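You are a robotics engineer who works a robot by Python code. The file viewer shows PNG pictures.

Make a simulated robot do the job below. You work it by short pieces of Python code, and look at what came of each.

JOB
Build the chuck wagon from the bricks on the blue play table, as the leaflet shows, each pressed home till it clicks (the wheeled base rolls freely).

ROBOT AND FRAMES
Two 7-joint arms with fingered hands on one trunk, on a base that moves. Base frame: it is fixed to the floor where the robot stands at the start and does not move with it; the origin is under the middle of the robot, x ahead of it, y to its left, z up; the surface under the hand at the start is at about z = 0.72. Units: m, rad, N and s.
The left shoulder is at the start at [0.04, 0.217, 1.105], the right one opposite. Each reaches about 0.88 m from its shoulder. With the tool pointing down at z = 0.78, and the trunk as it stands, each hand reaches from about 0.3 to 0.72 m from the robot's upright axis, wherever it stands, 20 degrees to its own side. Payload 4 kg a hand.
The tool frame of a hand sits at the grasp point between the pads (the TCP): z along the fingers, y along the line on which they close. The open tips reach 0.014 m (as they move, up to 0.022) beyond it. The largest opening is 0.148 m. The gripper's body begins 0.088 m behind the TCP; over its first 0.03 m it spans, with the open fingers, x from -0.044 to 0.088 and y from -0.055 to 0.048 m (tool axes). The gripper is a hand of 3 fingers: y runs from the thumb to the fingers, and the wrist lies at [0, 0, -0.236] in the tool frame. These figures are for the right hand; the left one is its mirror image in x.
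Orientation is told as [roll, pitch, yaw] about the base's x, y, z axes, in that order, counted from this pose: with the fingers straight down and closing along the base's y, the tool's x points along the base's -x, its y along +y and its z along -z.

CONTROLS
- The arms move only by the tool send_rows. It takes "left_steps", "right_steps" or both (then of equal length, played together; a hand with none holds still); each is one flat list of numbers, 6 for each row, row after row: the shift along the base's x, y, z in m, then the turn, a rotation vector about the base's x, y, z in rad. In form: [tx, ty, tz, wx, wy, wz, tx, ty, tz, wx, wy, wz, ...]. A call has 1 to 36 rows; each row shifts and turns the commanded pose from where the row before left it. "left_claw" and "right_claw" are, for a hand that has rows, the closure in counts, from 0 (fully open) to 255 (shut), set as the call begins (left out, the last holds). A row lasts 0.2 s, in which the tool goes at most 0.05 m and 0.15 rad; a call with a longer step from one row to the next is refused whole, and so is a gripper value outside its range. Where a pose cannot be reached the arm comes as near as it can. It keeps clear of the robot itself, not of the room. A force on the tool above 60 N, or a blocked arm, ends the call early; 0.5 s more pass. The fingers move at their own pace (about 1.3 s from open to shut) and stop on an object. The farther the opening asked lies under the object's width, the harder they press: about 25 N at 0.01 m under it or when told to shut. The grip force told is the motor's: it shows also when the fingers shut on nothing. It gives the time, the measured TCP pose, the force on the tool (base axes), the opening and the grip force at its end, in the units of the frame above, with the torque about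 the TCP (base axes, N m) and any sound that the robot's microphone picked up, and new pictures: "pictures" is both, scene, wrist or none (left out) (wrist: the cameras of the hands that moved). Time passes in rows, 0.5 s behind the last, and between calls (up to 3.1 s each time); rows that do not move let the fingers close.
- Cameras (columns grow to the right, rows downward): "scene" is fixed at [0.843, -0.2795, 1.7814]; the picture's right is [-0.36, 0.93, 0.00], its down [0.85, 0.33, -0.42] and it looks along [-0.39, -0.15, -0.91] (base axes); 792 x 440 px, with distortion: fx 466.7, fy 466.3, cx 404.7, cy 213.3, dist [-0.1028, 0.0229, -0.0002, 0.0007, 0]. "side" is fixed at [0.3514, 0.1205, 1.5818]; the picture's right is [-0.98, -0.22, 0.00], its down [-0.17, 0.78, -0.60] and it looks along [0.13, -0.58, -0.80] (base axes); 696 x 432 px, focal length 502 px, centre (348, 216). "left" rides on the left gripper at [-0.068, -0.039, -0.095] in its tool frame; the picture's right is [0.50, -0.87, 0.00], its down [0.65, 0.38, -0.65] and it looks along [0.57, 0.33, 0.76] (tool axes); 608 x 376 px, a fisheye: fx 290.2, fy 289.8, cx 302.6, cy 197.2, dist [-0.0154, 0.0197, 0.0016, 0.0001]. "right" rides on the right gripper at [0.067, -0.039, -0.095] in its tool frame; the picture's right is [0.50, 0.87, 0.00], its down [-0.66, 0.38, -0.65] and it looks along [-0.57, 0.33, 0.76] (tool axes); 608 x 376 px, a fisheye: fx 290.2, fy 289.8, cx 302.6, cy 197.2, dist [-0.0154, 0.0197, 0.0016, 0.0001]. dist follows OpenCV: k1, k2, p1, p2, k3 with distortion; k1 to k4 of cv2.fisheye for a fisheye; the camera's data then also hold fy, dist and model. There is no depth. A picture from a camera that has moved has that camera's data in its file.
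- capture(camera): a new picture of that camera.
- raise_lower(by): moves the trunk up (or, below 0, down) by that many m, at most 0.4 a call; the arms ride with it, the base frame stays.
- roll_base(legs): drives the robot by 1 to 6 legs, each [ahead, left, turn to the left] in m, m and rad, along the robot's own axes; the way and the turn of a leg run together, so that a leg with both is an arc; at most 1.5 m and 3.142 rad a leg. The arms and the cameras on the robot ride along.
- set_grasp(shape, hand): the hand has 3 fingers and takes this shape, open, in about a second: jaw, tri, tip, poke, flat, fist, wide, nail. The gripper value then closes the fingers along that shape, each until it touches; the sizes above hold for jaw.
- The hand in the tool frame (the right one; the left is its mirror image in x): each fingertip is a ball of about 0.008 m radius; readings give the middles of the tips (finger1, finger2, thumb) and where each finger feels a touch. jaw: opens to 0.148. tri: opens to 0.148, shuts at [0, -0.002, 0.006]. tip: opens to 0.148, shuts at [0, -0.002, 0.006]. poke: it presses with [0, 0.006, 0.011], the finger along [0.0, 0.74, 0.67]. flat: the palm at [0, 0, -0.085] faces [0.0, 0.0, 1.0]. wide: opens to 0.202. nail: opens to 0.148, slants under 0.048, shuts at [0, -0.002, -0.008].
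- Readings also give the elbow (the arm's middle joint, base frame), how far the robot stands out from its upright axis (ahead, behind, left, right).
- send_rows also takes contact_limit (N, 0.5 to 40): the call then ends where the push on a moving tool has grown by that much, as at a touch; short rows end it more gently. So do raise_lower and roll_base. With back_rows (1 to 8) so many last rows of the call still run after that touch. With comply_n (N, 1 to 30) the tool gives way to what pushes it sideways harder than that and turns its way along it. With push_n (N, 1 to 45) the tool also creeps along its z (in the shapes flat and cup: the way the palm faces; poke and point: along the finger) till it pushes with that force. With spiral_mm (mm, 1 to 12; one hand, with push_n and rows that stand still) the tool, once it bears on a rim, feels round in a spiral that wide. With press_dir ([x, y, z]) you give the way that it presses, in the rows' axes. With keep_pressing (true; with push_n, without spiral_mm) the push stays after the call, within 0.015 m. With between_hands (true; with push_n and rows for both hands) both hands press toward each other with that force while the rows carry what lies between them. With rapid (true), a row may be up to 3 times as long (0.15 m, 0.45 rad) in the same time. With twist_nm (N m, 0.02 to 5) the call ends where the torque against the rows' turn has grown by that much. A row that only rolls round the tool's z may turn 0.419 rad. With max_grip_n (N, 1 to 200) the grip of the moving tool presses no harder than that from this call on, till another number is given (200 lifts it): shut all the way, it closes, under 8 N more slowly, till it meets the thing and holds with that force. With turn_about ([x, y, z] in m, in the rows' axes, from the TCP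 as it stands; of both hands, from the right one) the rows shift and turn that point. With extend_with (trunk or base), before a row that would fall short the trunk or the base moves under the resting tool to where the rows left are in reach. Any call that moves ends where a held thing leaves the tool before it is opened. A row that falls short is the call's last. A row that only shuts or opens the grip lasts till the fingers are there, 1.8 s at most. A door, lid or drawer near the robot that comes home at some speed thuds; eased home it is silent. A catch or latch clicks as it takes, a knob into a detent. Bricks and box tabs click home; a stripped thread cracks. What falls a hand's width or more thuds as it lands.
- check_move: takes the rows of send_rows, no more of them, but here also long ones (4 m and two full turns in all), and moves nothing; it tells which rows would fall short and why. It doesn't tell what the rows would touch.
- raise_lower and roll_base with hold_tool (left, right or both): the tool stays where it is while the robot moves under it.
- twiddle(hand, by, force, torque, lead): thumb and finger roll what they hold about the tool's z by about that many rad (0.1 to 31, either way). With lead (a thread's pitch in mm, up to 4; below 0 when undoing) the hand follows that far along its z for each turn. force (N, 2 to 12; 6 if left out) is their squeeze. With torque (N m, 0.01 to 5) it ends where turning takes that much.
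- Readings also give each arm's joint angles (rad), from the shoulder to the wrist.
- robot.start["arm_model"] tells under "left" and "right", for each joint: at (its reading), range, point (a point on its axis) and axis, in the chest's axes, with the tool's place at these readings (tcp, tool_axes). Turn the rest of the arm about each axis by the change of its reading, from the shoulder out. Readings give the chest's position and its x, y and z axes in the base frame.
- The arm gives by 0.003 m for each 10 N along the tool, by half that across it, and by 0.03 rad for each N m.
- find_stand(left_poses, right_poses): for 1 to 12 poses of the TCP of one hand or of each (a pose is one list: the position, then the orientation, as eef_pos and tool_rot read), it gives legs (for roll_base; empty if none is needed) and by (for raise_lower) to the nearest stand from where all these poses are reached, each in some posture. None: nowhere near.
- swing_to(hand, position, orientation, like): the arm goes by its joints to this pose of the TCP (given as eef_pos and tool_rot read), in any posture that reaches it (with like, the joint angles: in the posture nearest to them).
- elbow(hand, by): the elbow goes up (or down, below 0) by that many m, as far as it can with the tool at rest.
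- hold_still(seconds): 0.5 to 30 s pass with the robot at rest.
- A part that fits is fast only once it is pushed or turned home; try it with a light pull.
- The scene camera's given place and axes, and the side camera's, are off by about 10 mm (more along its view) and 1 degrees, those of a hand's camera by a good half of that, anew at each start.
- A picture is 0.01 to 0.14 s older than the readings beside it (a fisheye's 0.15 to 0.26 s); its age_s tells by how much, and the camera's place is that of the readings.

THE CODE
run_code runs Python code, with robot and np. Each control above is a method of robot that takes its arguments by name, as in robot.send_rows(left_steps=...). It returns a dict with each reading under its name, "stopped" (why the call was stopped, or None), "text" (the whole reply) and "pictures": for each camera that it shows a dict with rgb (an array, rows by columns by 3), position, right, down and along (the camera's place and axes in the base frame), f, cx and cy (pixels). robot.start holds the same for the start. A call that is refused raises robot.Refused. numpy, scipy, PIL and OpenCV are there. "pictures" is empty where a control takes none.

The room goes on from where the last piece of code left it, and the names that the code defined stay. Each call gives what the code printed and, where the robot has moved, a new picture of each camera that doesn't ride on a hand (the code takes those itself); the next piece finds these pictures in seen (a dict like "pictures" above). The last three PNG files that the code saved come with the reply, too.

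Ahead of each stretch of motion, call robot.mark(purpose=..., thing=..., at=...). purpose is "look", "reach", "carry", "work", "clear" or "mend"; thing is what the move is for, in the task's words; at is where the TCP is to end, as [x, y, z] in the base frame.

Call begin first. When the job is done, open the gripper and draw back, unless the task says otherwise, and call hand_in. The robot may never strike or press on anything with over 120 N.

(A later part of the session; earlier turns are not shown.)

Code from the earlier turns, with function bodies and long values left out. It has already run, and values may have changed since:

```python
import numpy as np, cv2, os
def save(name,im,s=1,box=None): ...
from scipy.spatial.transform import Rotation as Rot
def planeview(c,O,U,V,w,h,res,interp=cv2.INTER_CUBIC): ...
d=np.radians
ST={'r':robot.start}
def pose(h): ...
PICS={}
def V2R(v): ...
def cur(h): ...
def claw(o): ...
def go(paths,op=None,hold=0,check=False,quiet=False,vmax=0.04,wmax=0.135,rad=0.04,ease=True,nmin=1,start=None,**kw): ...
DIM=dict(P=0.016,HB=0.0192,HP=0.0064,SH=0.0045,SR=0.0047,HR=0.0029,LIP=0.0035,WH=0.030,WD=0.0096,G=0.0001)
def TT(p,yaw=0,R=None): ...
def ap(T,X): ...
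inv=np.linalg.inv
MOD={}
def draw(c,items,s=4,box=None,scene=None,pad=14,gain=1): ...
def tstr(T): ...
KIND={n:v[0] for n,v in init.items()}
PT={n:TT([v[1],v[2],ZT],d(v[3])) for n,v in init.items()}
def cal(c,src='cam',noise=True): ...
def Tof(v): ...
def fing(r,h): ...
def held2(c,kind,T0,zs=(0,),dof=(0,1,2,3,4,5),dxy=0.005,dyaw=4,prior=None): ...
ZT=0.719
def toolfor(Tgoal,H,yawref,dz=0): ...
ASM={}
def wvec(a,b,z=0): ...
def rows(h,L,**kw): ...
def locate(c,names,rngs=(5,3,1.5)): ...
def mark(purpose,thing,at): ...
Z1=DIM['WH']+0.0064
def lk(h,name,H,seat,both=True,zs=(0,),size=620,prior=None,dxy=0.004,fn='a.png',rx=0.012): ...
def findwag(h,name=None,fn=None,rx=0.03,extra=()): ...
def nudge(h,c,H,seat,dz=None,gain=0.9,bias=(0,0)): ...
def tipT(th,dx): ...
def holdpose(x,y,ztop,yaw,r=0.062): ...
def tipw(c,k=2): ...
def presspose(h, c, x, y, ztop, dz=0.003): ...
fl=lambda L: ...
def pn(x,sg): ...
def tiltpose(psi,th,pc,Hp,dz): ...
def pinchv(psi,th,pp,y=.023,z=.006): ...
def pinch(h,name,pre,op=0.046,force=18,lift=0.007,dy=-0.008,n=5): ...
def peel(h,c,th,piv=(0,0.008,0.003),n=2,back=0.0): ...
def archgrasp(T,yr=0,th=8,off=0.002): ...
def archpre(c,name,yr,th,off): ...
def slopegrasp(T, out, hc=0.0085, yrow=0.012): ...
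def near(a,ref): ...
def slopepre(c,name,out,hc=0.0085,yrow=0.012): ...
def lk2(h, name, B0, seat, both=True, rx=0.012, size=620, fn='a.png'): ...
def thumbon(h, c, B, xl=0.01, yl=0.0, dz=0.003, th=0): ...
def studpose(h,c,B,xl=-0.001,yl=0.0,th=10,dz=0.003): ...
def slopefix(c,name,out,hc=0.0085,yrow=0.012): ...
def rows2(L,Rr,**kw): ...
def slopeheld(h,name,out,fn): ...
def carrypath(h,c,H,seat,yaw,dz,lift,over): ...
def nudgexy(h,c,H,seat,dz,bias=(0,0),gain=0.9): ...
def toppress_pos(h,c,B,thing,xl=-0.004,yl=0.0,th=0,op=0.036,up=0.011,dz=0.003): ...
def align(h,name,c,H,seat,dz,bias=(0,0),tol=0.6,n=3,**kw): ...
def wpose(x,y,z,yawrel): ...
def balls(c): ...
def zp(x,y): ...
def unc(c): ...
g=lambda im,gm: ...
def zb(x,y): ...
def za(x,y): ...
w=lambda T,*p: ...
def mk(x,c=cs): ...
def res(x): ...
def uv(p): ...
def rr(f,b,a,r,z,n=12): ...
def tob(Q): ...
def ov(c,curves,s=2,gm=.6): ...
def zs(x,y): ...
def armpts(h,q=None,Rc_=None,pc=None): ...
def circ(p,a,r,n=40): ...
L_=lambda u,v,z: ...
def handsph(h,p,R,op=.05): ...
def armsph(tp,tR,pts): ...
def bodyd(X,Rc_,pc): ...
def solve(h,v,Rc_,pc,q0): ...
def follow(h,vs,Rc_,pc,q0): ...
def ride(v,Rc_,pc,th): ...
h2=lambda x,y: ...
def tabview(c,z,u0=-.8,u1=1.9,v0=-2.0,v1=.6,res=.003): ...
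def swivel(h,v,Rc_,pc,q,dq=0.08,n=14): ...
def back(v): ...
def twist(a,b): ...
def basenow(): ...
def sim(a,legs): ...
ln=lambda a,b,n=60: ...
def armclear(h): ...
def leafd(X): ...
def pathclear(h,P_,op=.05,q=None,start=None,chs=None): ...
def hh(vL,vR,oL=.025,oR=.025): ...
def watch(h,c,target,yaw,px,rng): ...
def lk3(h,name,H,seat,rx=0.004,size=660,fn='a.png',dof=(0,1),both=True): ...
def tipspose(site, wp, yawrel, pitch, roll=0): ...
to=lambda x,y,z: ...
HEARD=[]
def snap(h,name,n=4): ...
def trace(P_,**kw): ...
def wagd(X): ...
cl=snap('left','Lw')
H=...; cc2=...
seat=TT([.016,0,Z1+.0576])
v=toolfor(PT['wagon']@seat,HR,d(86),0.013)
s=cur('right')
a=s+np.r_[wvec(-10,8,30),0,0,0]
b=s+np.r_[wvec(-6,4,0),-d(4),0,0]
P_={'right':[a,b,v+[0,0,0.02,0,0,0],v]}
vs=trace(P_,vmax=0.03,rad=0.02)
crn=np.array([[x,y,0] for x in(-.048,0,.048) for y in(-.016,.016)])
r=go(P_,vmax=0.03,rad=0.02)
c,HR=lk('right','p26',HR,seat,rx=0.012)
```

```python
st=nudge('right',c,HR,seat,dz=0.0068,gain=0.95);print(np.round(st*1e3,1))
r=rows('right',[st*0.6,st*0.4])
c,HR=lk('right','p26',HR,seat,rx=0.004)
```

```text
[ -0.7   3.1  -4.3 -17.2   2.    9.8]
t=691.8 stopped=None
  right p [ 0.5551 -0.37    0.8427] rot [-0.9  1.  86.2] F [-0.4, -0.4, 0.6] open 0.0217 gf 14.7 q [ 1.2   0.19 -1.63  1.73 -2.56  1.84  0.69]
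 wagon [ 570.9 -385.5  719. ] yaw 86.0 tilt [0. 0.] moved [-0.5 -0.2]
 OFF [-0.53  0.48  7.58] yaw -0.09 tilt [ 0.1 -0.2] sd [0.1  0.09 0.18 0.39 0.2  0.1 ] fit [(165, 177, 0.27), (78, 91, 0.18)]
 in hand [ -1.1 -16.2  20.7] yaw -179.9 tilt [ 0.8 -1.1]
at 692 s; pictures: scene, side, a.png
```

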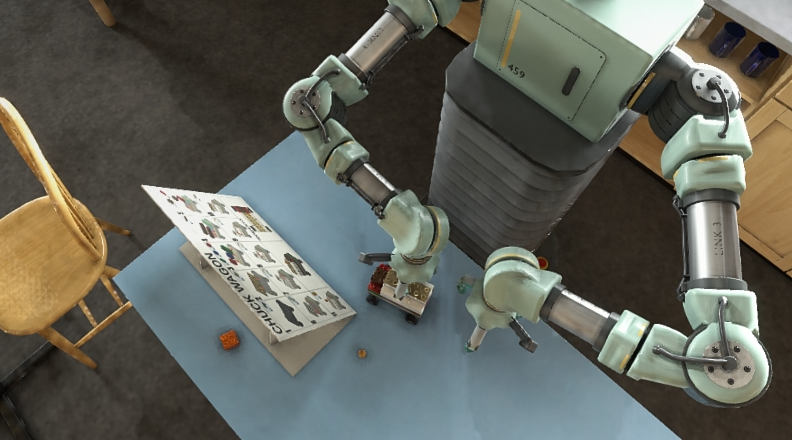

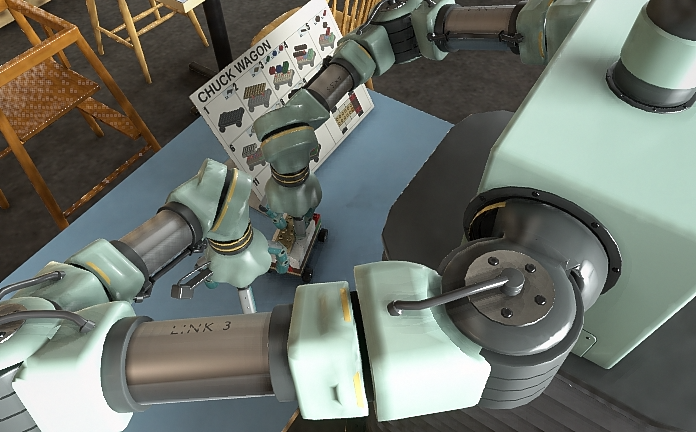

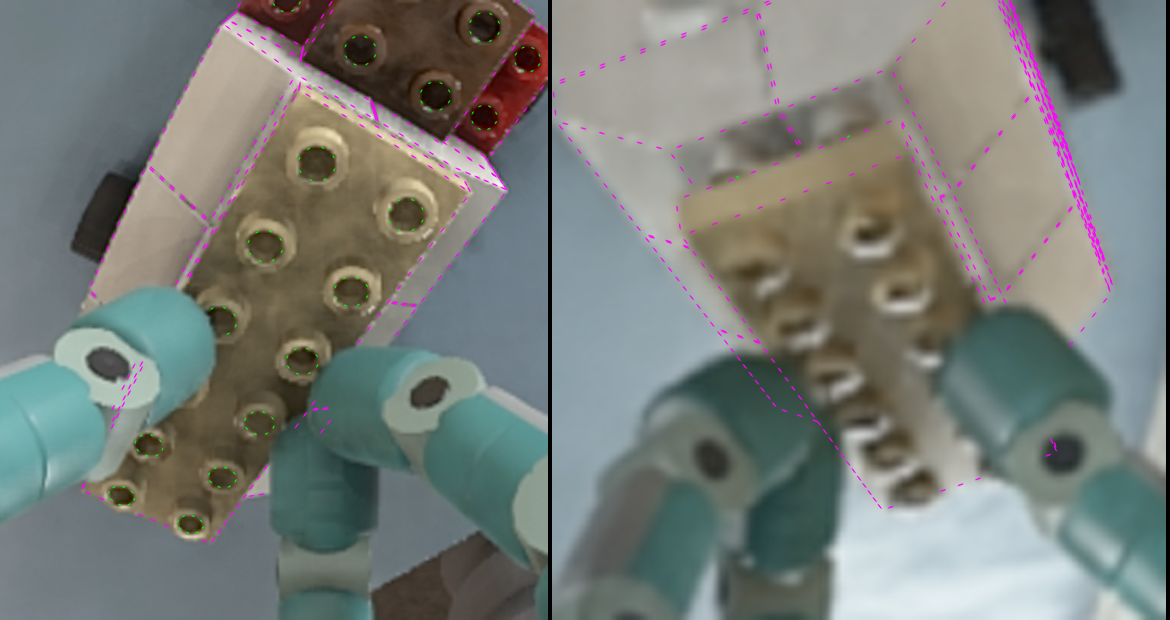

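```python
mark('work','tan 2x6 plate',pose('right')[0]-[0,0,0.0076])
r=rows('right',[wvec(0.35,-0.35,-1.3),wvec(0.1,-0.1,-0.9)])
c,HR=lk('right','p26',HR,seat,rx=0.004)
```

```text
t=692.4 stopped=None
  right p [ 0.5562 -0.3698  0.8414] rot [-0.9  1.  86.2] F [-0.6, 0.8, 0.6] open 0.0217 gf 14.9 q [ 1.2   0.19 -1.63  1.73 -2.56  1.83  0.69]
 wagon [ 570.9 -385.6  719. ] yaw 86.0 tilt [0. 0.] moved [-0.   0.1]
 OFF [0.03 0.14 6.43] yaw -0.01 tilt [ 0.1 -0.4] sd [0.11 0.09 0.19 0.39 0.2  0.1 ] fit [(165, 177, 0.25), (73, 83, 0.24)]
 in hand [ -1.  -16.2  20.6] yaw -179.9 tilt [ 0.8 -1.2]
at 692 s; pictures: scene, side, a.png
```

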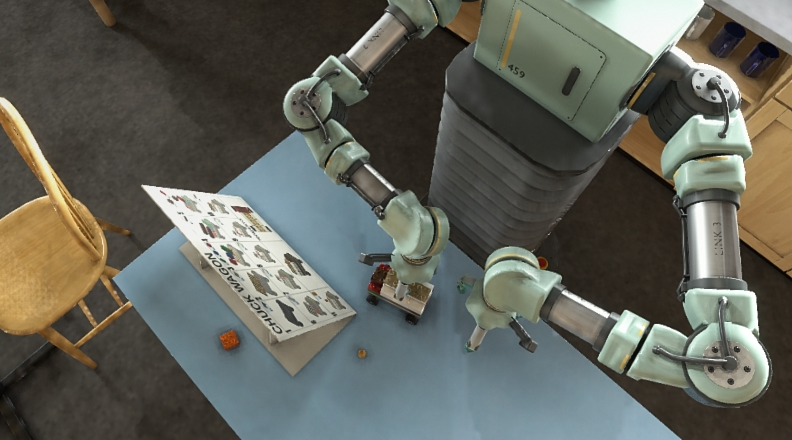

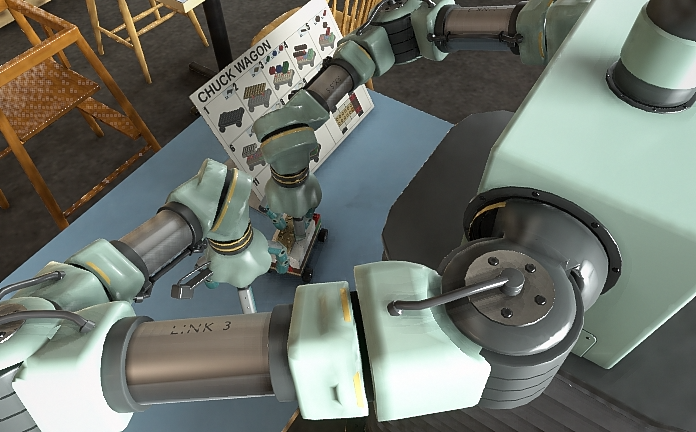

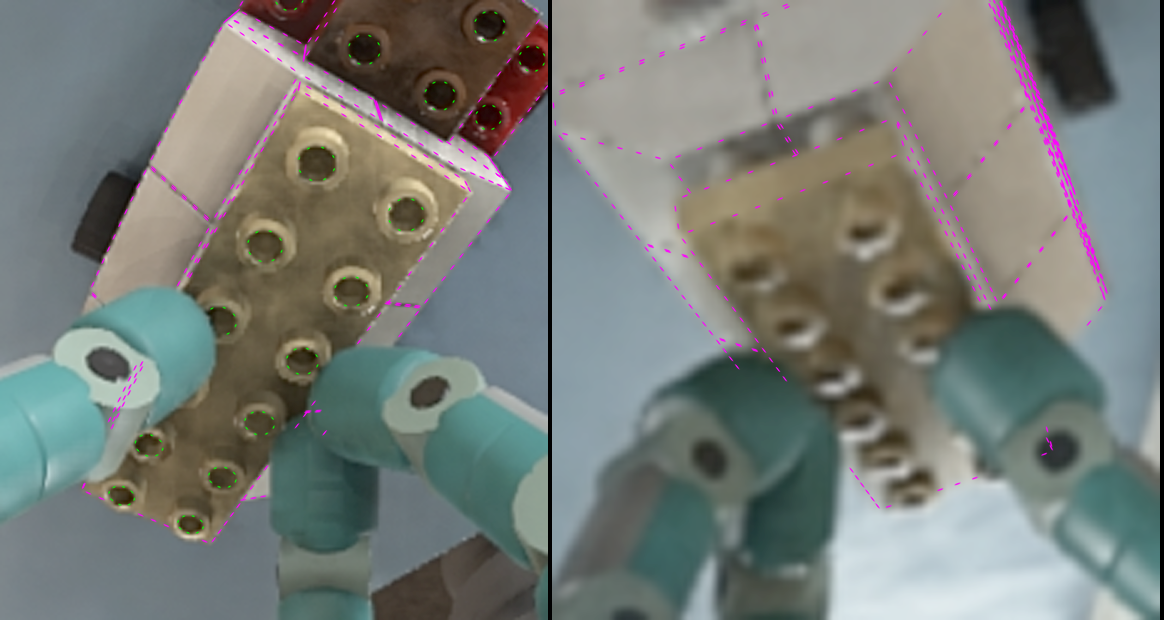

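```python
r=rows('right',[[0,0,-0.001]]*3+[[0,0,-0.002]]*5,contact_limit=30);fing(r,'right')
c,HR=lk('right','p26',HR,seat,rx=0.006)
```

```text
t=694.3 stopped=None
  right p [ 0.5562 -0.3673  0.8378] rot [-1.5  0.9 86.4] F [-3.6, -0.4, 19.0] open 0.0218 gf 15.0 q [ 1.19  0.19 -1.64  1.72 -2.57  1.82  0.69]
{'right_fingertips': [[0.0039, 0.0029, 0.0056], [-0.0066, 0.0041, 0.0046], [0.0, -0.0295, 0.0051]], 'right_touch': [None, None, [0.0013, -0.0312, 0.0127]]}
 wagon [ 570.8 -384.2  719. ] yaw 85.9 tilt [0. 0.] moved [1.4 0.1]
 OFF [0.5  0.25 2.15] yaw 0.05 tilt [-0.9  0.7] sd [0.1  0.08 0.18 0.4  0.2  0.1 ] fit [(166, 173, 0.24), (82, 94, 0.25)]
 in hand [ -1.4 -16.2  20.4] yaw -179.6 tilt [ 1.5 -0.7]
at 694 s; pictures: scene, side, a.png
```

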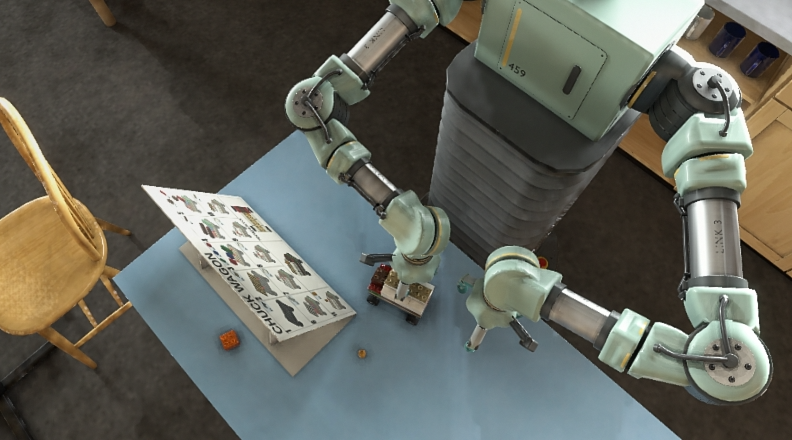

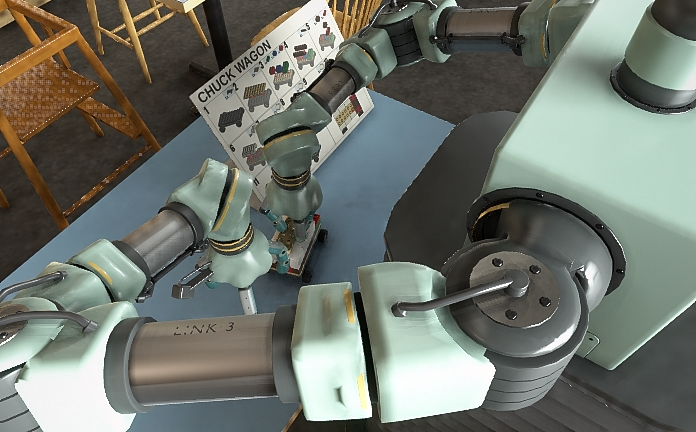

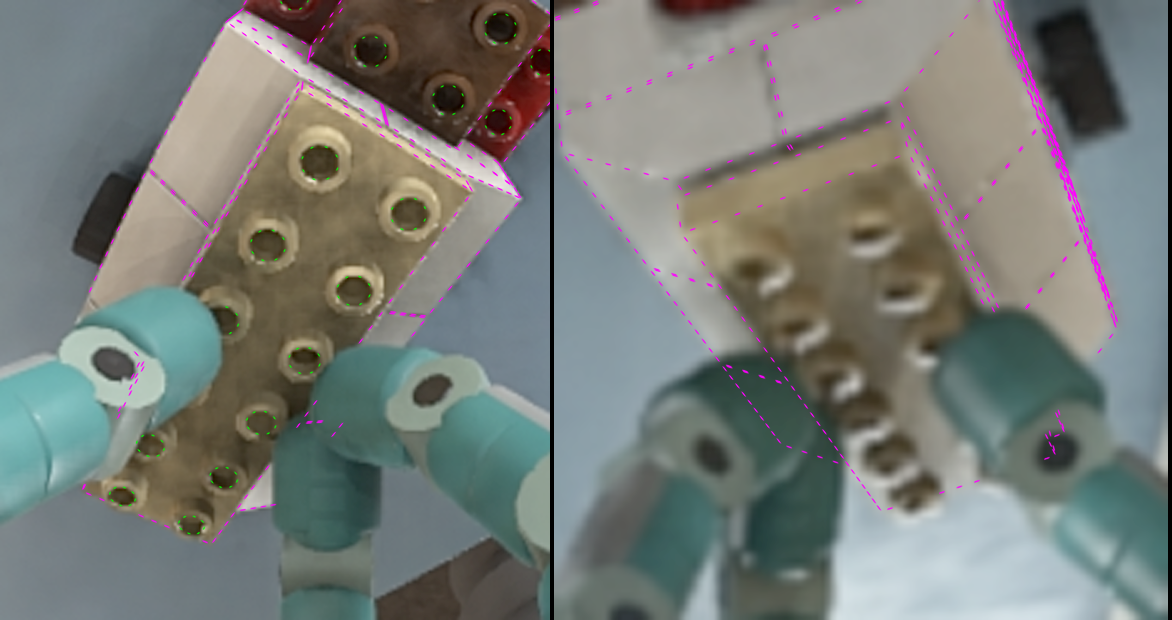

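```python
r=rows('right',[wvec(0,0.5,-2)]*5+[[0,0,0]],contact_limit=25);fing(r,'right')
c,HR=lk('right','p26',HR,seat,rx=0.006)
```

```text
t=695.8 stopped=None
  right p [ 0.5555 -0.3656  0.8352] rot [-2.2  0.7 86.5] F [-3.6, -0.6, 33.3] open 0.0228 gf 14.9 q [ 1.18  0.19 -1.64  1.73 -2.58  1.81  0.7 ]
{'right_fingertips': [[0.0039, 0.0029, 0.0056], [-0.0066, 0.0041, 0.0046], [0.0, -0.0295, 0.0051]], 'right_touch': [[0.0029, 0.0005, 0.0115], None, [0.0008, -0.0324, 0.0128]]}
 wagon [ 570.8 -383.   719. ] yaw 85.8 tilt [0. 0.] moved [1.2 0.1]
 OFF [ 0.68  0.22 -0.65] yaw 0.22 tilt [-0.7  0.6] sd [0.11 0.09 0.19 0.43 0.22 0.1 ] fit [(141, 152, 0.24), (69, 90, 0.25)]
 in hand [ -1.6 -16.2  20.1] yaw -179.6 tilt [ 1.3 -1.5]
at 696 s; pictures: scene, side, a.png
```

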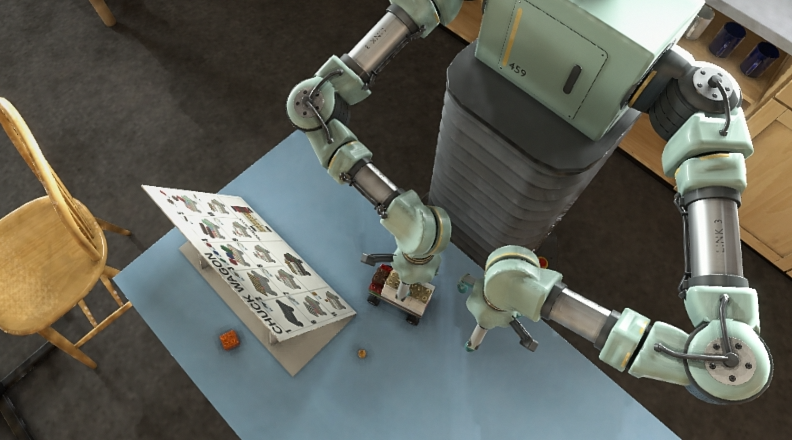

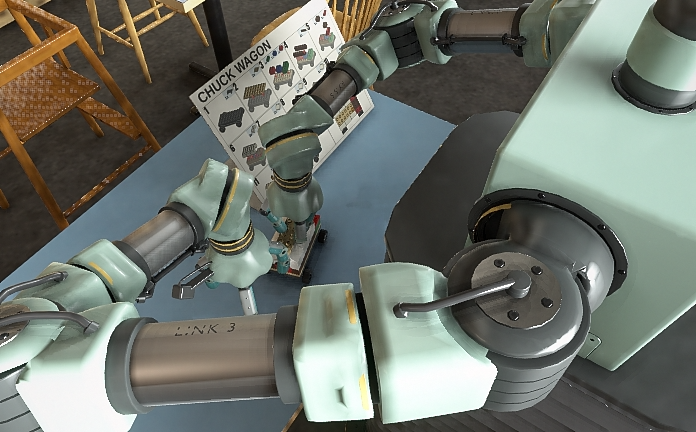

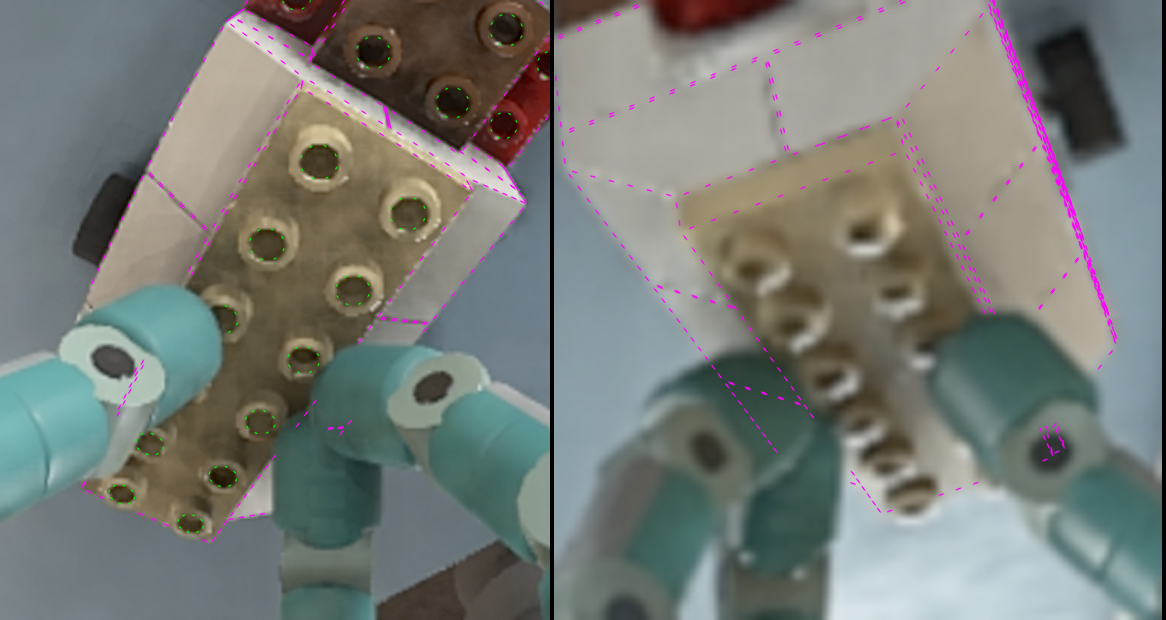

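```python
print(HEARD)
r=rows('right',[wvec(0,0.5,-1.8)]*3+[[0,0,0]]*2,contact_limit=16);fing(r,'right')
print(r['text'][:120])
```

```text
[]
t=697.0 stopped=None heard=click
  right p [ 0.5543 -0.3634  0.8337] rot [-2.7  0.7 86.6] F [-4.0, 0.3, 44.2] open 0.0237 gf 15.0 q [ 1.18  0.19 -1.64  1.73 -2.59  1.8   0.7 ]
  >> ['heard: click']
{'right_fingertips': [[0.004, 0.0017, 0.0043], [-0.0071, 0.0035, 0.0055], [0.0, -0.0295, 0.0051]], 'right_touch': [[0.0035, -0.0002, 0.011], None, [-0.0023, -0.0323, 0.0134]]}
t: 697.0
left_eef_pos: [0.5841, -0.2085, 0.8802]
left_tool_rot: [0.003, -0.001, 1.511]
left_wrist_force: [-0.4, 0.9, -0.
at 697 s; pictures: scene, side
```

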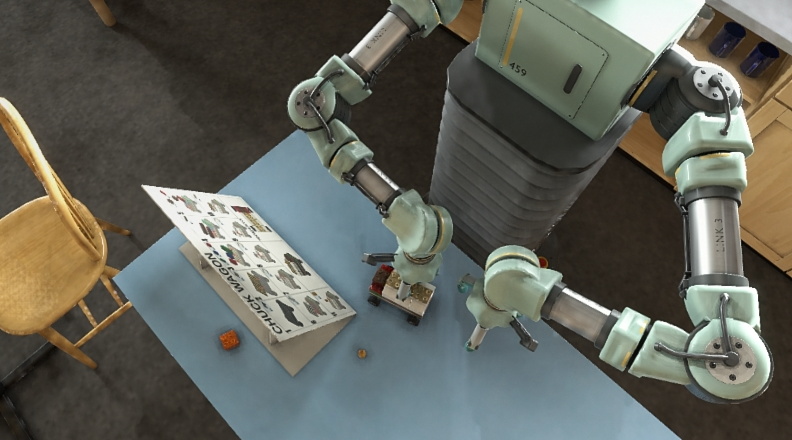

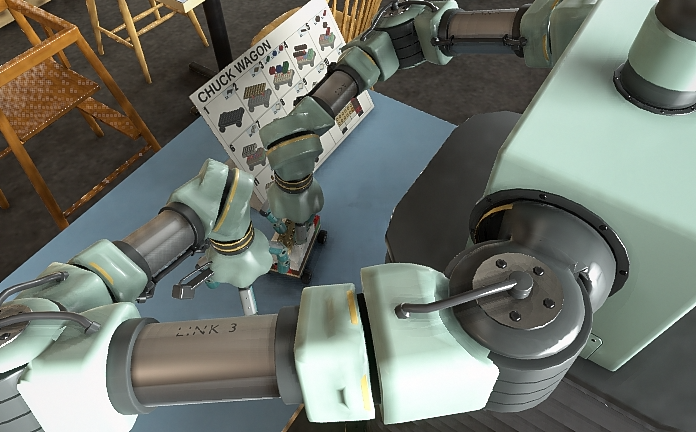

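```python
ASM['p26']=seat.copy()
ks=[k for k in PICS if k.startswith('P') and not k.endswith('o') and k[1:].isdigit() and int(k[1:])>=125]
sel=[(k,np.round(PICS[k]['tp'],4).tolist()) for k in ks if PICS[k]['hand']=='right'];print(sel[-16:])
def find(p):return [k for k in ks if PICS[k]['hand']=='right' and np.abs(PICS[k]['tp']-p).max()<0.0004][-1]
k1=find([0.5581,-0.3379,0.8337]);k2=find([0.5521,-0.3378,0.8307]);k3=find([0.5414,-0.3425,0.8573]);print(k1,k2,k3)
ims=[]
for k,wp in((k1,(570.7,-386.2,86.5)),(k2,(570.1,-385.4,86.3)),('q1',(570.1,-385.4,86.3)),(k3,(570.4,-386.,86.3))):
    Wk=TT([wp[0]*1e-3,wp[1]*1e-3,ZT],d(wp[2]));cc_=cal(PICS[k])
    im=planeview(cc_,np.ravel(ap(Wk,np.array([.064,.036,.088]))),-Wk[:3,1],[0,0,-1],0.04,0.035,0.0001)
    im2=planeview(cc_,np.ravel(ap(Wk,np.array([.028,.032,.088]))),Wk[:3,0],[0,0,-1],0.04,0.035,0.0001)
    ims.append(np.vstack([im,im2]))
save('a.png',np.clip((np.hstack(ims).astype(float)-70)*2,0,255).astype(np.uint8))
```

```text
[('P137', [0.5577, -0.3406, 0.8391]), ('P138', [0.5702, -0.3601, 0.83]), ('P139', [0.5688, -0.3515, 0.8319]), ('P140', [0.5646, -0.3505, 0.8317]), ('P141', [0.5393, -0.3326, 0.8259]), ('P142', [0.5371, -0.3363, 0.8247]), ('P143', [0.5572, -0.34, 0.8445]), ('P144', [0.5584, -0.3396, 0.8347]), ('P145', [0.5581, -0.3379, 0.8337]), ('P146', [0.5521, -0.3378, 0.8307]), ('P147', [0.5414, -0.3425, 0.8573]), ('P156', [0.5559, -0.3712, 0.8474]), ('P157', [0.5551, -0.37, 0.8427]), ('P158', [0.5562, -0.3698, 0.8414]), ('P159', [0.5562, -0.3673, 0.8378]), ('P160', [0.5555, -0.3656, 0.8352])]
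P145 P146 P147
at 697 s; pictures: a.png
```

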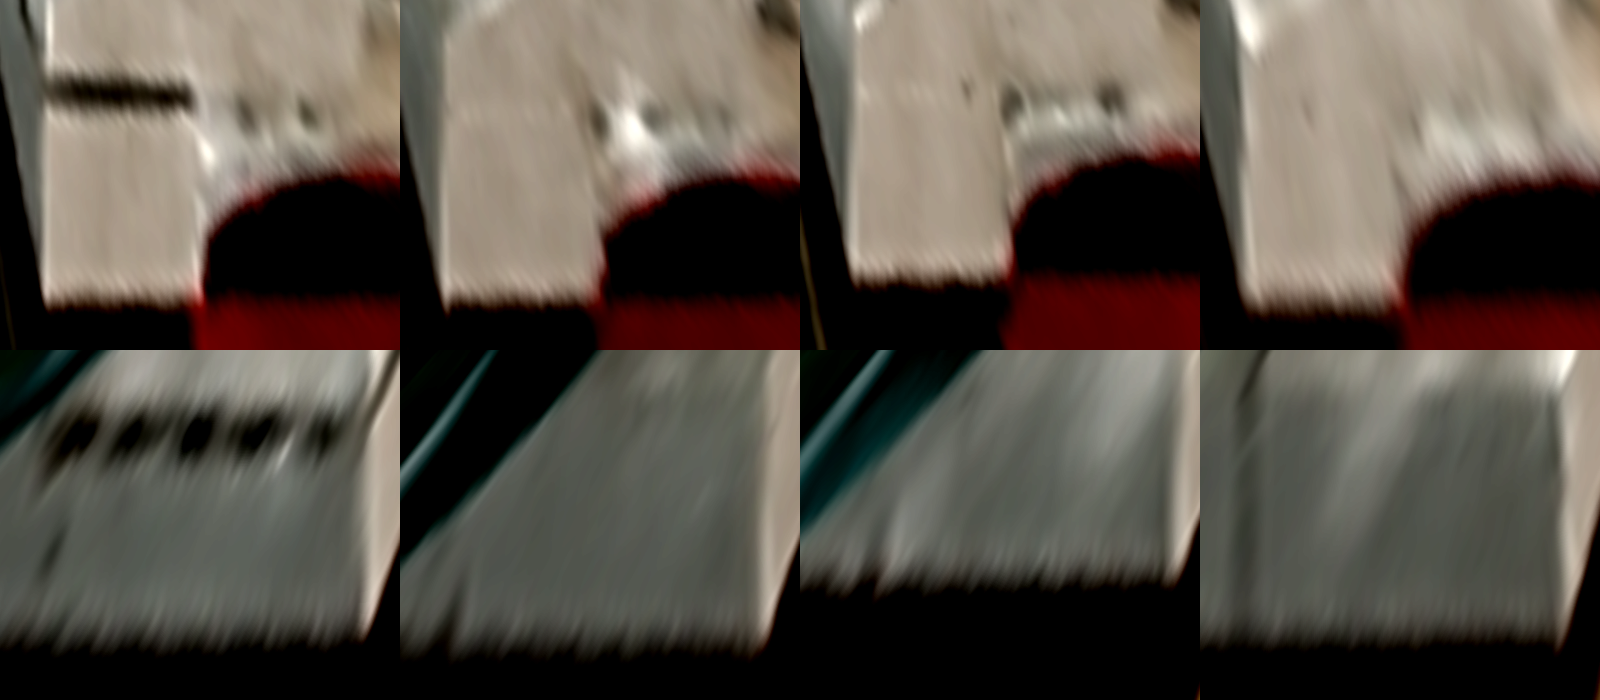

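```python
mark('clear','tan 2x6 plate',wpose(-170,0,165,0))
r=rows('right',[wvec(0,-1.0,4)]*4+[wvec(0,0,3),wvec(0,0,1.3)]);fing(r,'right')
gC=np.r_[PT['cone'][:2,3],0.742,d(38),0,0];print(gC,uv(gC))
PL=[cur('left')+np.r_[wvec(-20,-70,0),-d(18),0,0],gC+[0,0.02,0.07,0,0,0],gC]
pathclear('left',PL,.04);rc=go({'left':PL},check=True)
print({k:(v if not hasattr(v,'shape') else v.shape) for k,v in MOD['cone'].items()} if isinstance(MOD['cone'],dict) else type(MOD['cone']),DIM)
```

```text
t=698.5 stopped=None
  right p [ 0.5557 -0.3685  0.8346] rot [-1.2  0.9 86.3] F [-0.8, 0.6, 4.5] open 0.0224 gf 15.6 q [ 1.18  0.19 -1.64  1.72 -2.57  1.82  0.69]
{'right_fingertips': [[0.0042, 0.0024, 0.0053], [-0.0061, 0.0038, 0.0056], [0.0003, -0.0286, 0.0045]], 'right_touch': [None, None, [0.0023, -0.0312, 0.0126]]}
[ 0.72231221 -0.40870347  0.742       0.66322512  0.          0.        ] [ 0.822 -0.116]
left ikerr 0.0000 arm 93 hand 25 body 41 elbow z 1.107 [ 1.21 -0.05 -1.95  0.59 -1.83  1.27 -0.21]
10 rows: every row is in reach
left fingertips at the last pose, as now bent (base frame): [[0.745, -0.351, 0.735], [0.659, -0.418, 0.735], [0.761, -0.459, 0.735]]
{'X': (56, 3), 'T': (56, 3), 'K': (56,), 'studs': (1, 3), 'h': 0.0192, 'a': 0.0078000000000000005, 'b': 0.0078000000000000005, 'segs': [], 'S': [array([[-0.9914449, -0.1305262, -0.       , -0.0077333],
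       [-0.9914449,  0.1305262,  0.       , -0.0077333],
       [-0.9238795, -0.3826834, -0.       , -0.0077333],
       [-0.9238795,  0.3826834, -0.       , -0.0077333],
       [-0.7933533, -0.6087614, -0.       , -0.0077333],
       [-0.7933533,  0.6087614,  0.       , -0.0077333],
       [-0.6087614, -0.7933533,  0.       , -0.0077333],
       [-0.6087614,  0.7933533, -0.       , -0.0077333],
       [-0.3826834, -0.9238795, -0.       , -0.0077333],
       [-0.3826834,  0.9238795,  0.       , -0.0077333],
       [-0.1305262, -0.9914449, -0.       , -0.0077333],
       [-0.1305262,  0.9914449,  0.       , -0.0077333],
       [ 0.       ,  0.       , -1.       ,  0.0005   ],
       [-0.       ,  0.       ,  1.       , -0.0192   ],
       [ 0.1305262, -0.9914449, -0.       , -0.0077333],
       [ 0.1305262,  0.9914449,  0.       , -0.0077333],
       [ 0.3826834, -0.9238795,  0.       , -0.0077333],
       [ 0.3826834,  0.9238795,  0.       , -0.0077333],
       [ 0.6087614, -0.7933533, -0.       , -0.0077333],
       [ 0.6087614,  0.7933533, -0.       , -0.0077333],
       [ 0.7933533, -0.6087614,  0.       , -0.0077333],
       [ 0.7933533,  0.6087614, -0.       , -0.0077333],
       [ 0.9238795, -0.3826834, -0.       , -0.0077333],
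       [ 0.9238795,  0.3826834, -0.       , -0.0077333],
       [ 0.9914449, -0.1305262,  0.       , -0.0077333],
       [ 0.9914449,  0.1305262, -0.       , -0.0077333]]), array([[-0.9814909,  0.1915087,  0.       , -0.0043422],
       [-0.829436 , -0.5586018,  0.       , -0.0043422],
       [-0.5586018,  0.829436 , -0.       , -0.0043422],
       [-0.1915087, -0.9814909,  0.       , -0.0043422],
       [ 0.       ,  0.       , -1.       ,  0.0192   ],
       [-0.       , -0.       ,  1.       , -0.0235   ],
       [ 0.1915087,  0.9814909,  0.       , -0.0043422],
       [ 0.5586018, -0.829436 ,  0.       , -0.0043422],
       [ 0.829436 ,  0.5586018, -0.       , -0.0043422],
       [ 0.9814909, -0.1915087,  0.       , -0.0043422]])], 'rad': ()} {'P': 0.016, 'HB': 0.0192, 'HP': 0.0064, 'SH': np.float64(0.0043), 'SR': 0.0047, 'HR': 0.00275, 'LIP': np.float64(0.007200000000000001), 'WH': 0.0317, 'WD': 0.0087, 'G': 0.0002, 'B0': 0.0005}
at 699 s; pictures: scene, side
```

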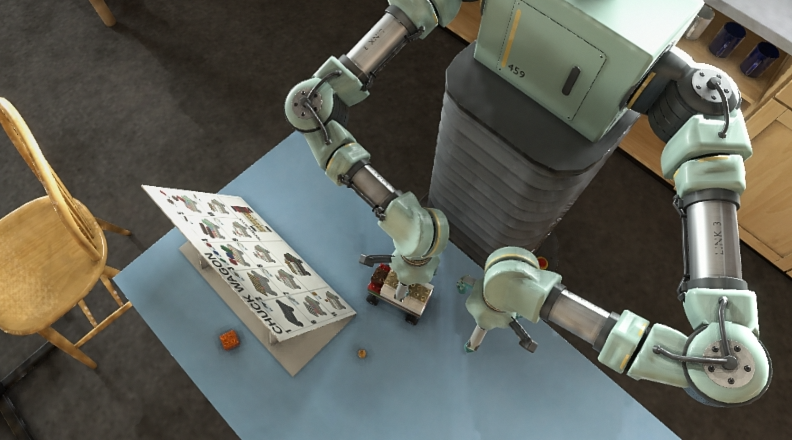

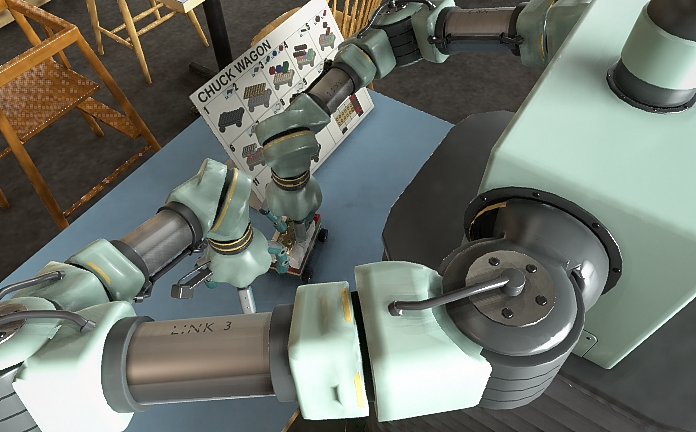

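```python
r=rows('right',[[0,0,0.0012],[0,0,0.001],[0,0,0.004],[0,0,0.012]],right_claw=claw(0.10))
wR=wpose(-168,6,160,0)
P_={'left':[cur('left')+np.r_[wvec(-25,-85,-10),-d(20),0,0],gC+[0,0.02,0.075,0,0,0],gC+[0,0,0.022,0,0,0]],'right':[cur('right')+np.r_[wvec(-25,0,22),0,0,0],wR]}
vs=trace(P_,vmax=0.035,rad=0.03)
print([round(hh(a,b,.08,.10)*1e3) for a,b in zip(vs['left'],vs['right'])])
print([round((wagd(handsph('left',b[:3],V2R(b),.06)[0])-handsph('left',b[:3],V2R(b),.06)[1]).min()*1e3) for b in vs['left']])
print([round((leafd(handsph('left',b[:3],V2R(b),.04)[0])-handsph('left',b[:3],V2R(b),.04)[1]).min()*1e3) for b in vs['left']])
assert min(hh(a,b,.08,.10) for a,b in zip(vs['left'],vs['right']))>0.015
mark('reach','orange round brick',gC)
r=go(P_,op={'left':0.038},vmax=0.035,rad=0.03);armclear('left')
c=snap('left','cone_r',6);old=PT['cone'].copy();cc_=locate(c,['cone']);print(tstr(old),tstr(PT['cone']),np.round(c['tips']*1e3,1))
save('a.png',draw(cc_,[('cone',PT['cone'])],5,(220,80,400,260),gain=1.2))
findwag('right',fn='b.png')
```

```text
t=699.9 stopped=None
  right p [ 0.5564 -0.3694  0.8514] rot [-1.   0.9 86.2] F [0.2, -0.4, -1.1] open 0.0988 gf 0.1 q [ 1.22  0.19 -1.63  1.74 -2.54  1.84  0.69]
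[25, 30, 50, 75, 88, 93, 98, 101, 100, 102, 111, 114]
[81, 78, 71, 69, 61, 53, 53, 57, 58, 55, 44, 42]
[269, 260, 242, 219, 187, 153, 119, 87, 57, 42, 34, 29]
t=703.4 stopped=None
  left p [ 0.7236 -0.409   0.7634] rot [-0.1  0.3 38.1] F [1.1, 0.1, -0.3] open 0.0379 gf 0.0 q [ 1.27  0.03 -1.94  0.77 -1.88  1.29 -0.11]
  right p [ 0.5523 -0.5501  0.8791] rot [ 0.1  0.2 85.6] F [-1.0, -0.6, 0.5] open 0.0989 gf 0.1 q [ 1.3   0.59 -1.59  1.78 -2.37  1.75  0.37]
   miss mm [ 1.3 -0.3 -0.6] deg [ 0.1  -0.27  0.15]
   miss mm [-0.3 -0.   0.1] deg [-0.24 -0.22  0.07]
left leaflet clearance arm 101 hand 29 elbow [0.625 0.04 ] 1.124 chest z 1.244
nz [-0.1  0.1 -0.4  0.1 -0.2  0. ]
cone moved [ 0.1 -0.3] -16.1 44 45 0.2 | in tool [-1.8  0.7 44.3] yaw 164.7 tilt [ 0.3 -0.2]
[ 722.3 -408.7  719. ] yaw 69.6 tilt [0. 0.] [ 722.7 -408.7  719. ] yaw 53.4 tilt [0. 0.] [[-23.2  13.5   5.3]
 [ 22.9  13.2   6.5]
 [ -0.6 -27.    5.8]]
 scan -3 mm score 10284 next 8658 at 3 median 7752
wagon [ 571.2 -386.   719. ] yaw 85.9 tilt [0. 0.] moved [-0.51 -0.16  0.09  0.01] sd [1.05 1.13 0.16] n 1065/1086 med 0.26 nz [-0.   0.1  0.4  2.2 -0.3 -0.1]
at 703 s; pictures: scene, side, a.png, b.png
```

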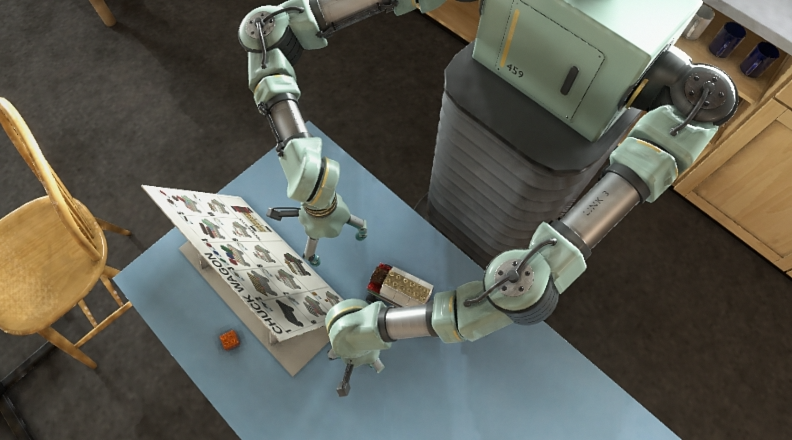

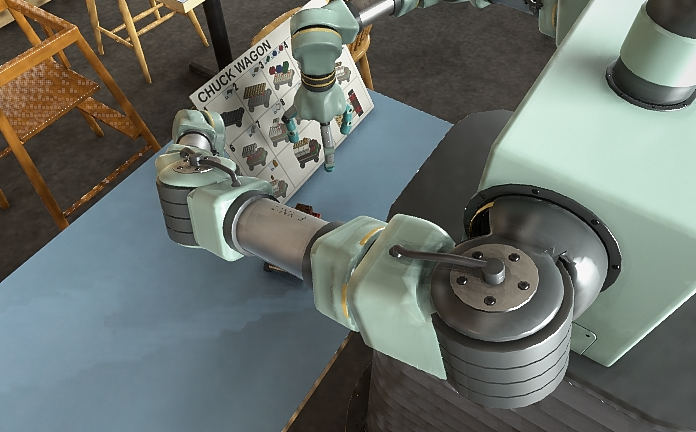

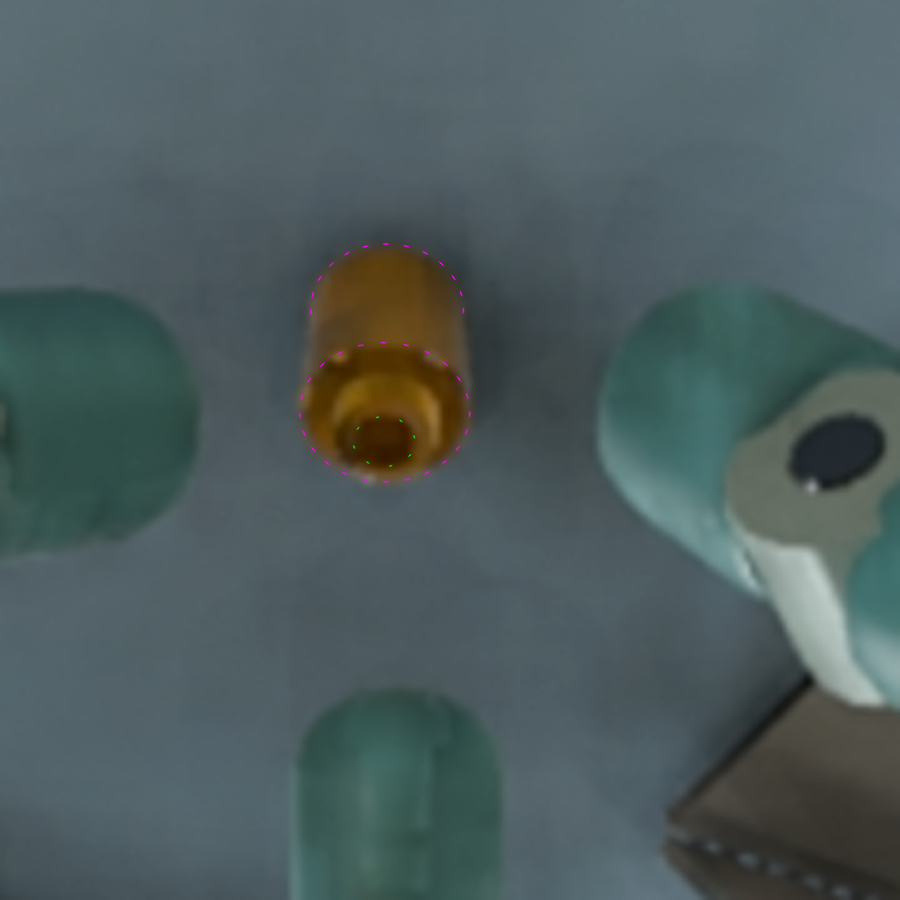

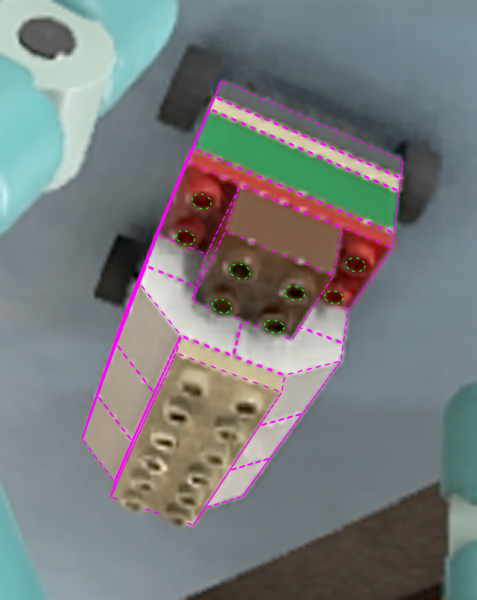

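```python
Tt=cal(c)['tool'];t_=np.ravel(ap(inv(Tt),PT['cone'][:3,3]));pre=Tt[:3,:3]@(t_-[0,0,0.0222]);print(pre)
r=rows('left',[pre*[.5,.5,.35],pre*[.5,.5,.4],pre*[0,0,.18],pre*[0,0,.07]])
c=snap('left','cone_r2',4);cc_=locate(c,['cone']);t_=np.ravel(ap(inv(cal(c)['tool']),PT['cone'][:3,3]));armclear('left')
save('a.png',draw(cc_,[('cone',PT['cone'])],5,(220,80,400,260),gain=1.2))
```

```text
[ 0.00094374  0.00157421 -0.02207126]
t=704.6 stopped=None
  left p [ 0.723  -0.4072  0.7413] rot [-0.1  0.3 38.1] F [1.2, 0.1, 0.6] open 0.0379 gf 0.0 q [ 1.22 -0.01 -1.93  0.67 -1.87  1.26 -0.16]
nz [ 0.4  0.6 -1.2  0.2 -0.3  0. ]
cone moved [ 0.  -0.2] 12.6 42 42 0.28 | in tool [-0.2 -0.9 23.4] yaw 152.0 tilt [ 0.3 -0.1]
left leaflet clearance arm 95 hand 27 elbow [0.617 0.028] 1.107 chest z 1.244
at 705 s; pictures: scene, side, a.png
```

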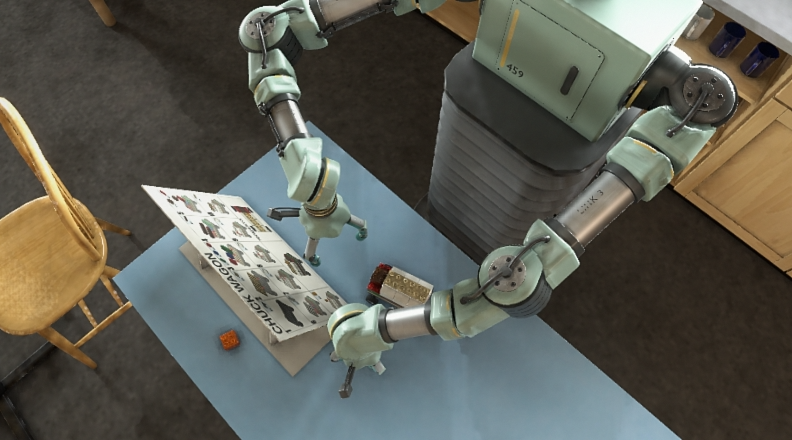

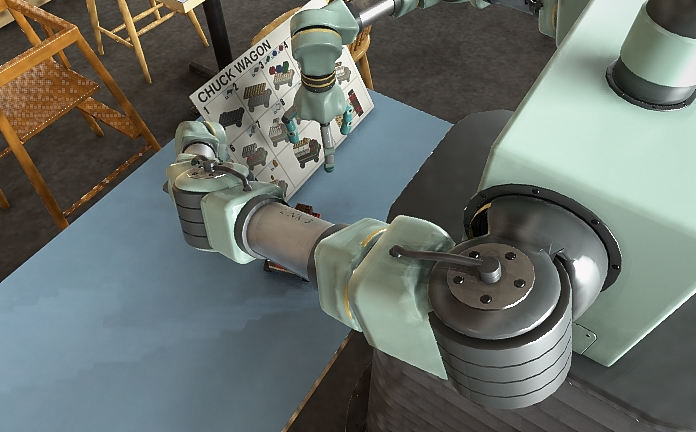

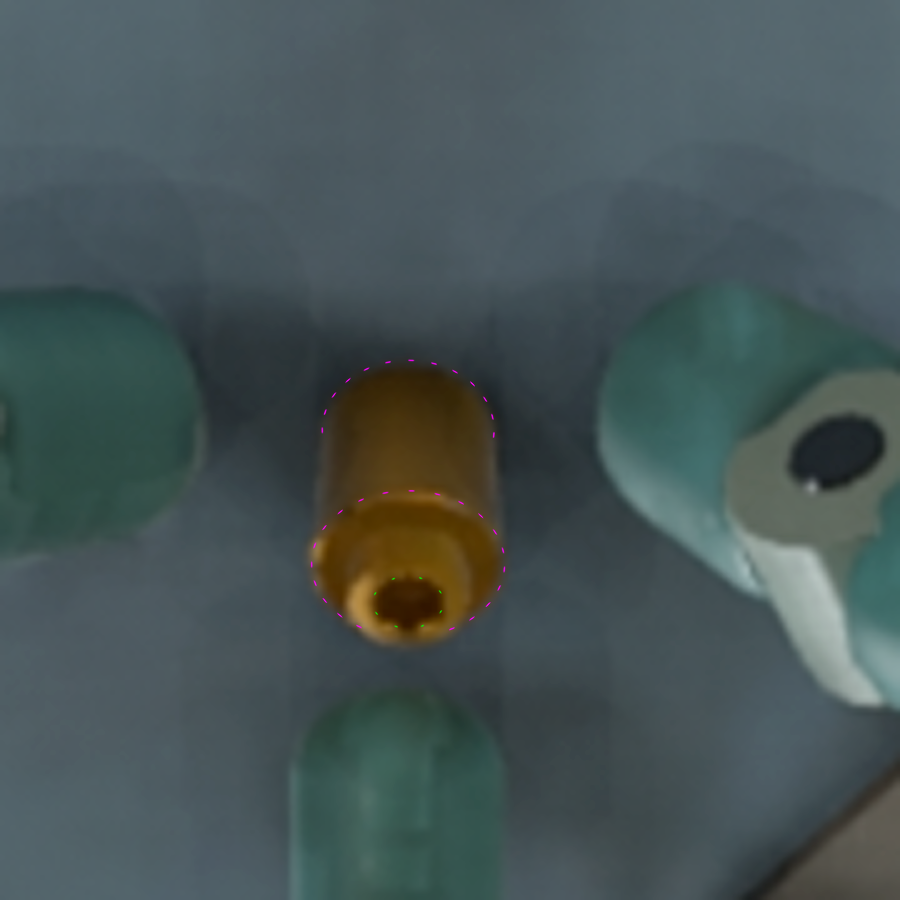

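```python
r=rows('left',[cal(c)['tool'][:3,:3]@np.array([0,-0.0005,0.0015])])
r=rows('left',[[0,0,0]],left_claw=255,max_grip_n=12);fing(r,'left')
k=0
while r['left_gripper_force']<8 and k<2: r=rows('left',[[0,0,0]]);k+=1
seat=TT([-.024,.008,Z1+.064])
mark('carry','orange round brick',np.ravel(ap(PT['wagon']@seat,np.array([0,0,.022]))))
H0=inv(Tof(cur('left')))@PT['cone']
r=rows('left',[[0,0,0.003],[0,0,0.007]]);fing(r,'left')
c=snap('left','cone_g',6);HL,inf,cc2=held2(c,'cone',H0,(0,-.002,.002),dof=(0,1,2,3,4),dxy=0.004,dyaw=0);print(tstr(HL),inf,'world',tstr(cal(c)['tool']@HL))
save('a.png',draw(cc2,[('cone',HL)],6,(235,110,385,260),gain=1.3))
```

```text
t=705.3 stopped=None
  left p [ 0.724 -0.409  0.74 ] rot [-0.1  0.3 38.1] F [-0.4, 0.3, 0.9] open 0.0379 gf 0.0 q [ 1.22 -0.01 -1.93  0.65 -1.86  1.26 -0.17]
t=707.0 stopped=None
  left p [ 0.7244 -0.4088  0.74  ] rot [-0.1  0.3 38.1] F [0.0, 0.6, -1.0] open 0.0122 gf 11.9 q [ 1.22 -0.01 -1.93  0.65 -1.86  1.26 -0.17]
{'left_fingertips': [[-0.0129, 0.0073, 0.0051], [0.0117, 0.0079, 0.0047], [0.0002, -0.0111, 0.0053]], 'left_touch': [[-0.0074, 0.0049, 0.005], [0.006, 0.0041, 0.0044], [-0.0004, -0.0056, 0.0047]]}
t=707.9 stopped=None
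  left p [ 0.7235 -0.4073  0.7492] rot [-0.1  0.2 38.1] F [0.1, 0.6, 0.0] open 0.0119 gf 12.5 q [ 1.24  0.01 -1.93  0.72 -1.87  1.27 -0.14]
{'left_fingertips': [[-0.0129, 0.0073, 0.0051], [0.0117, 0.0079, 0.0047], [0.0002, -0.0111, 0.0053]], 'left_touch': [[-0.0082, 0.0048, 0.0047], [0.0057, 0.0041, 0.0055], [0.0003, -0.006, 0.0049]]}
[ 0.1  2.4 20.2] yaw 152.0 tilt [-0.9 -0.1] {'n': 29, 'tot': 30, 'med': 0.33, 'sd': array([0.47, 0.84, 1.14, 0.9 , 0.86])} world [ 721.5 -406.1  728.6] yaw 66.1 tilt [0.8 0.8]
at 708 s; pictures: scene, side, a.png
```

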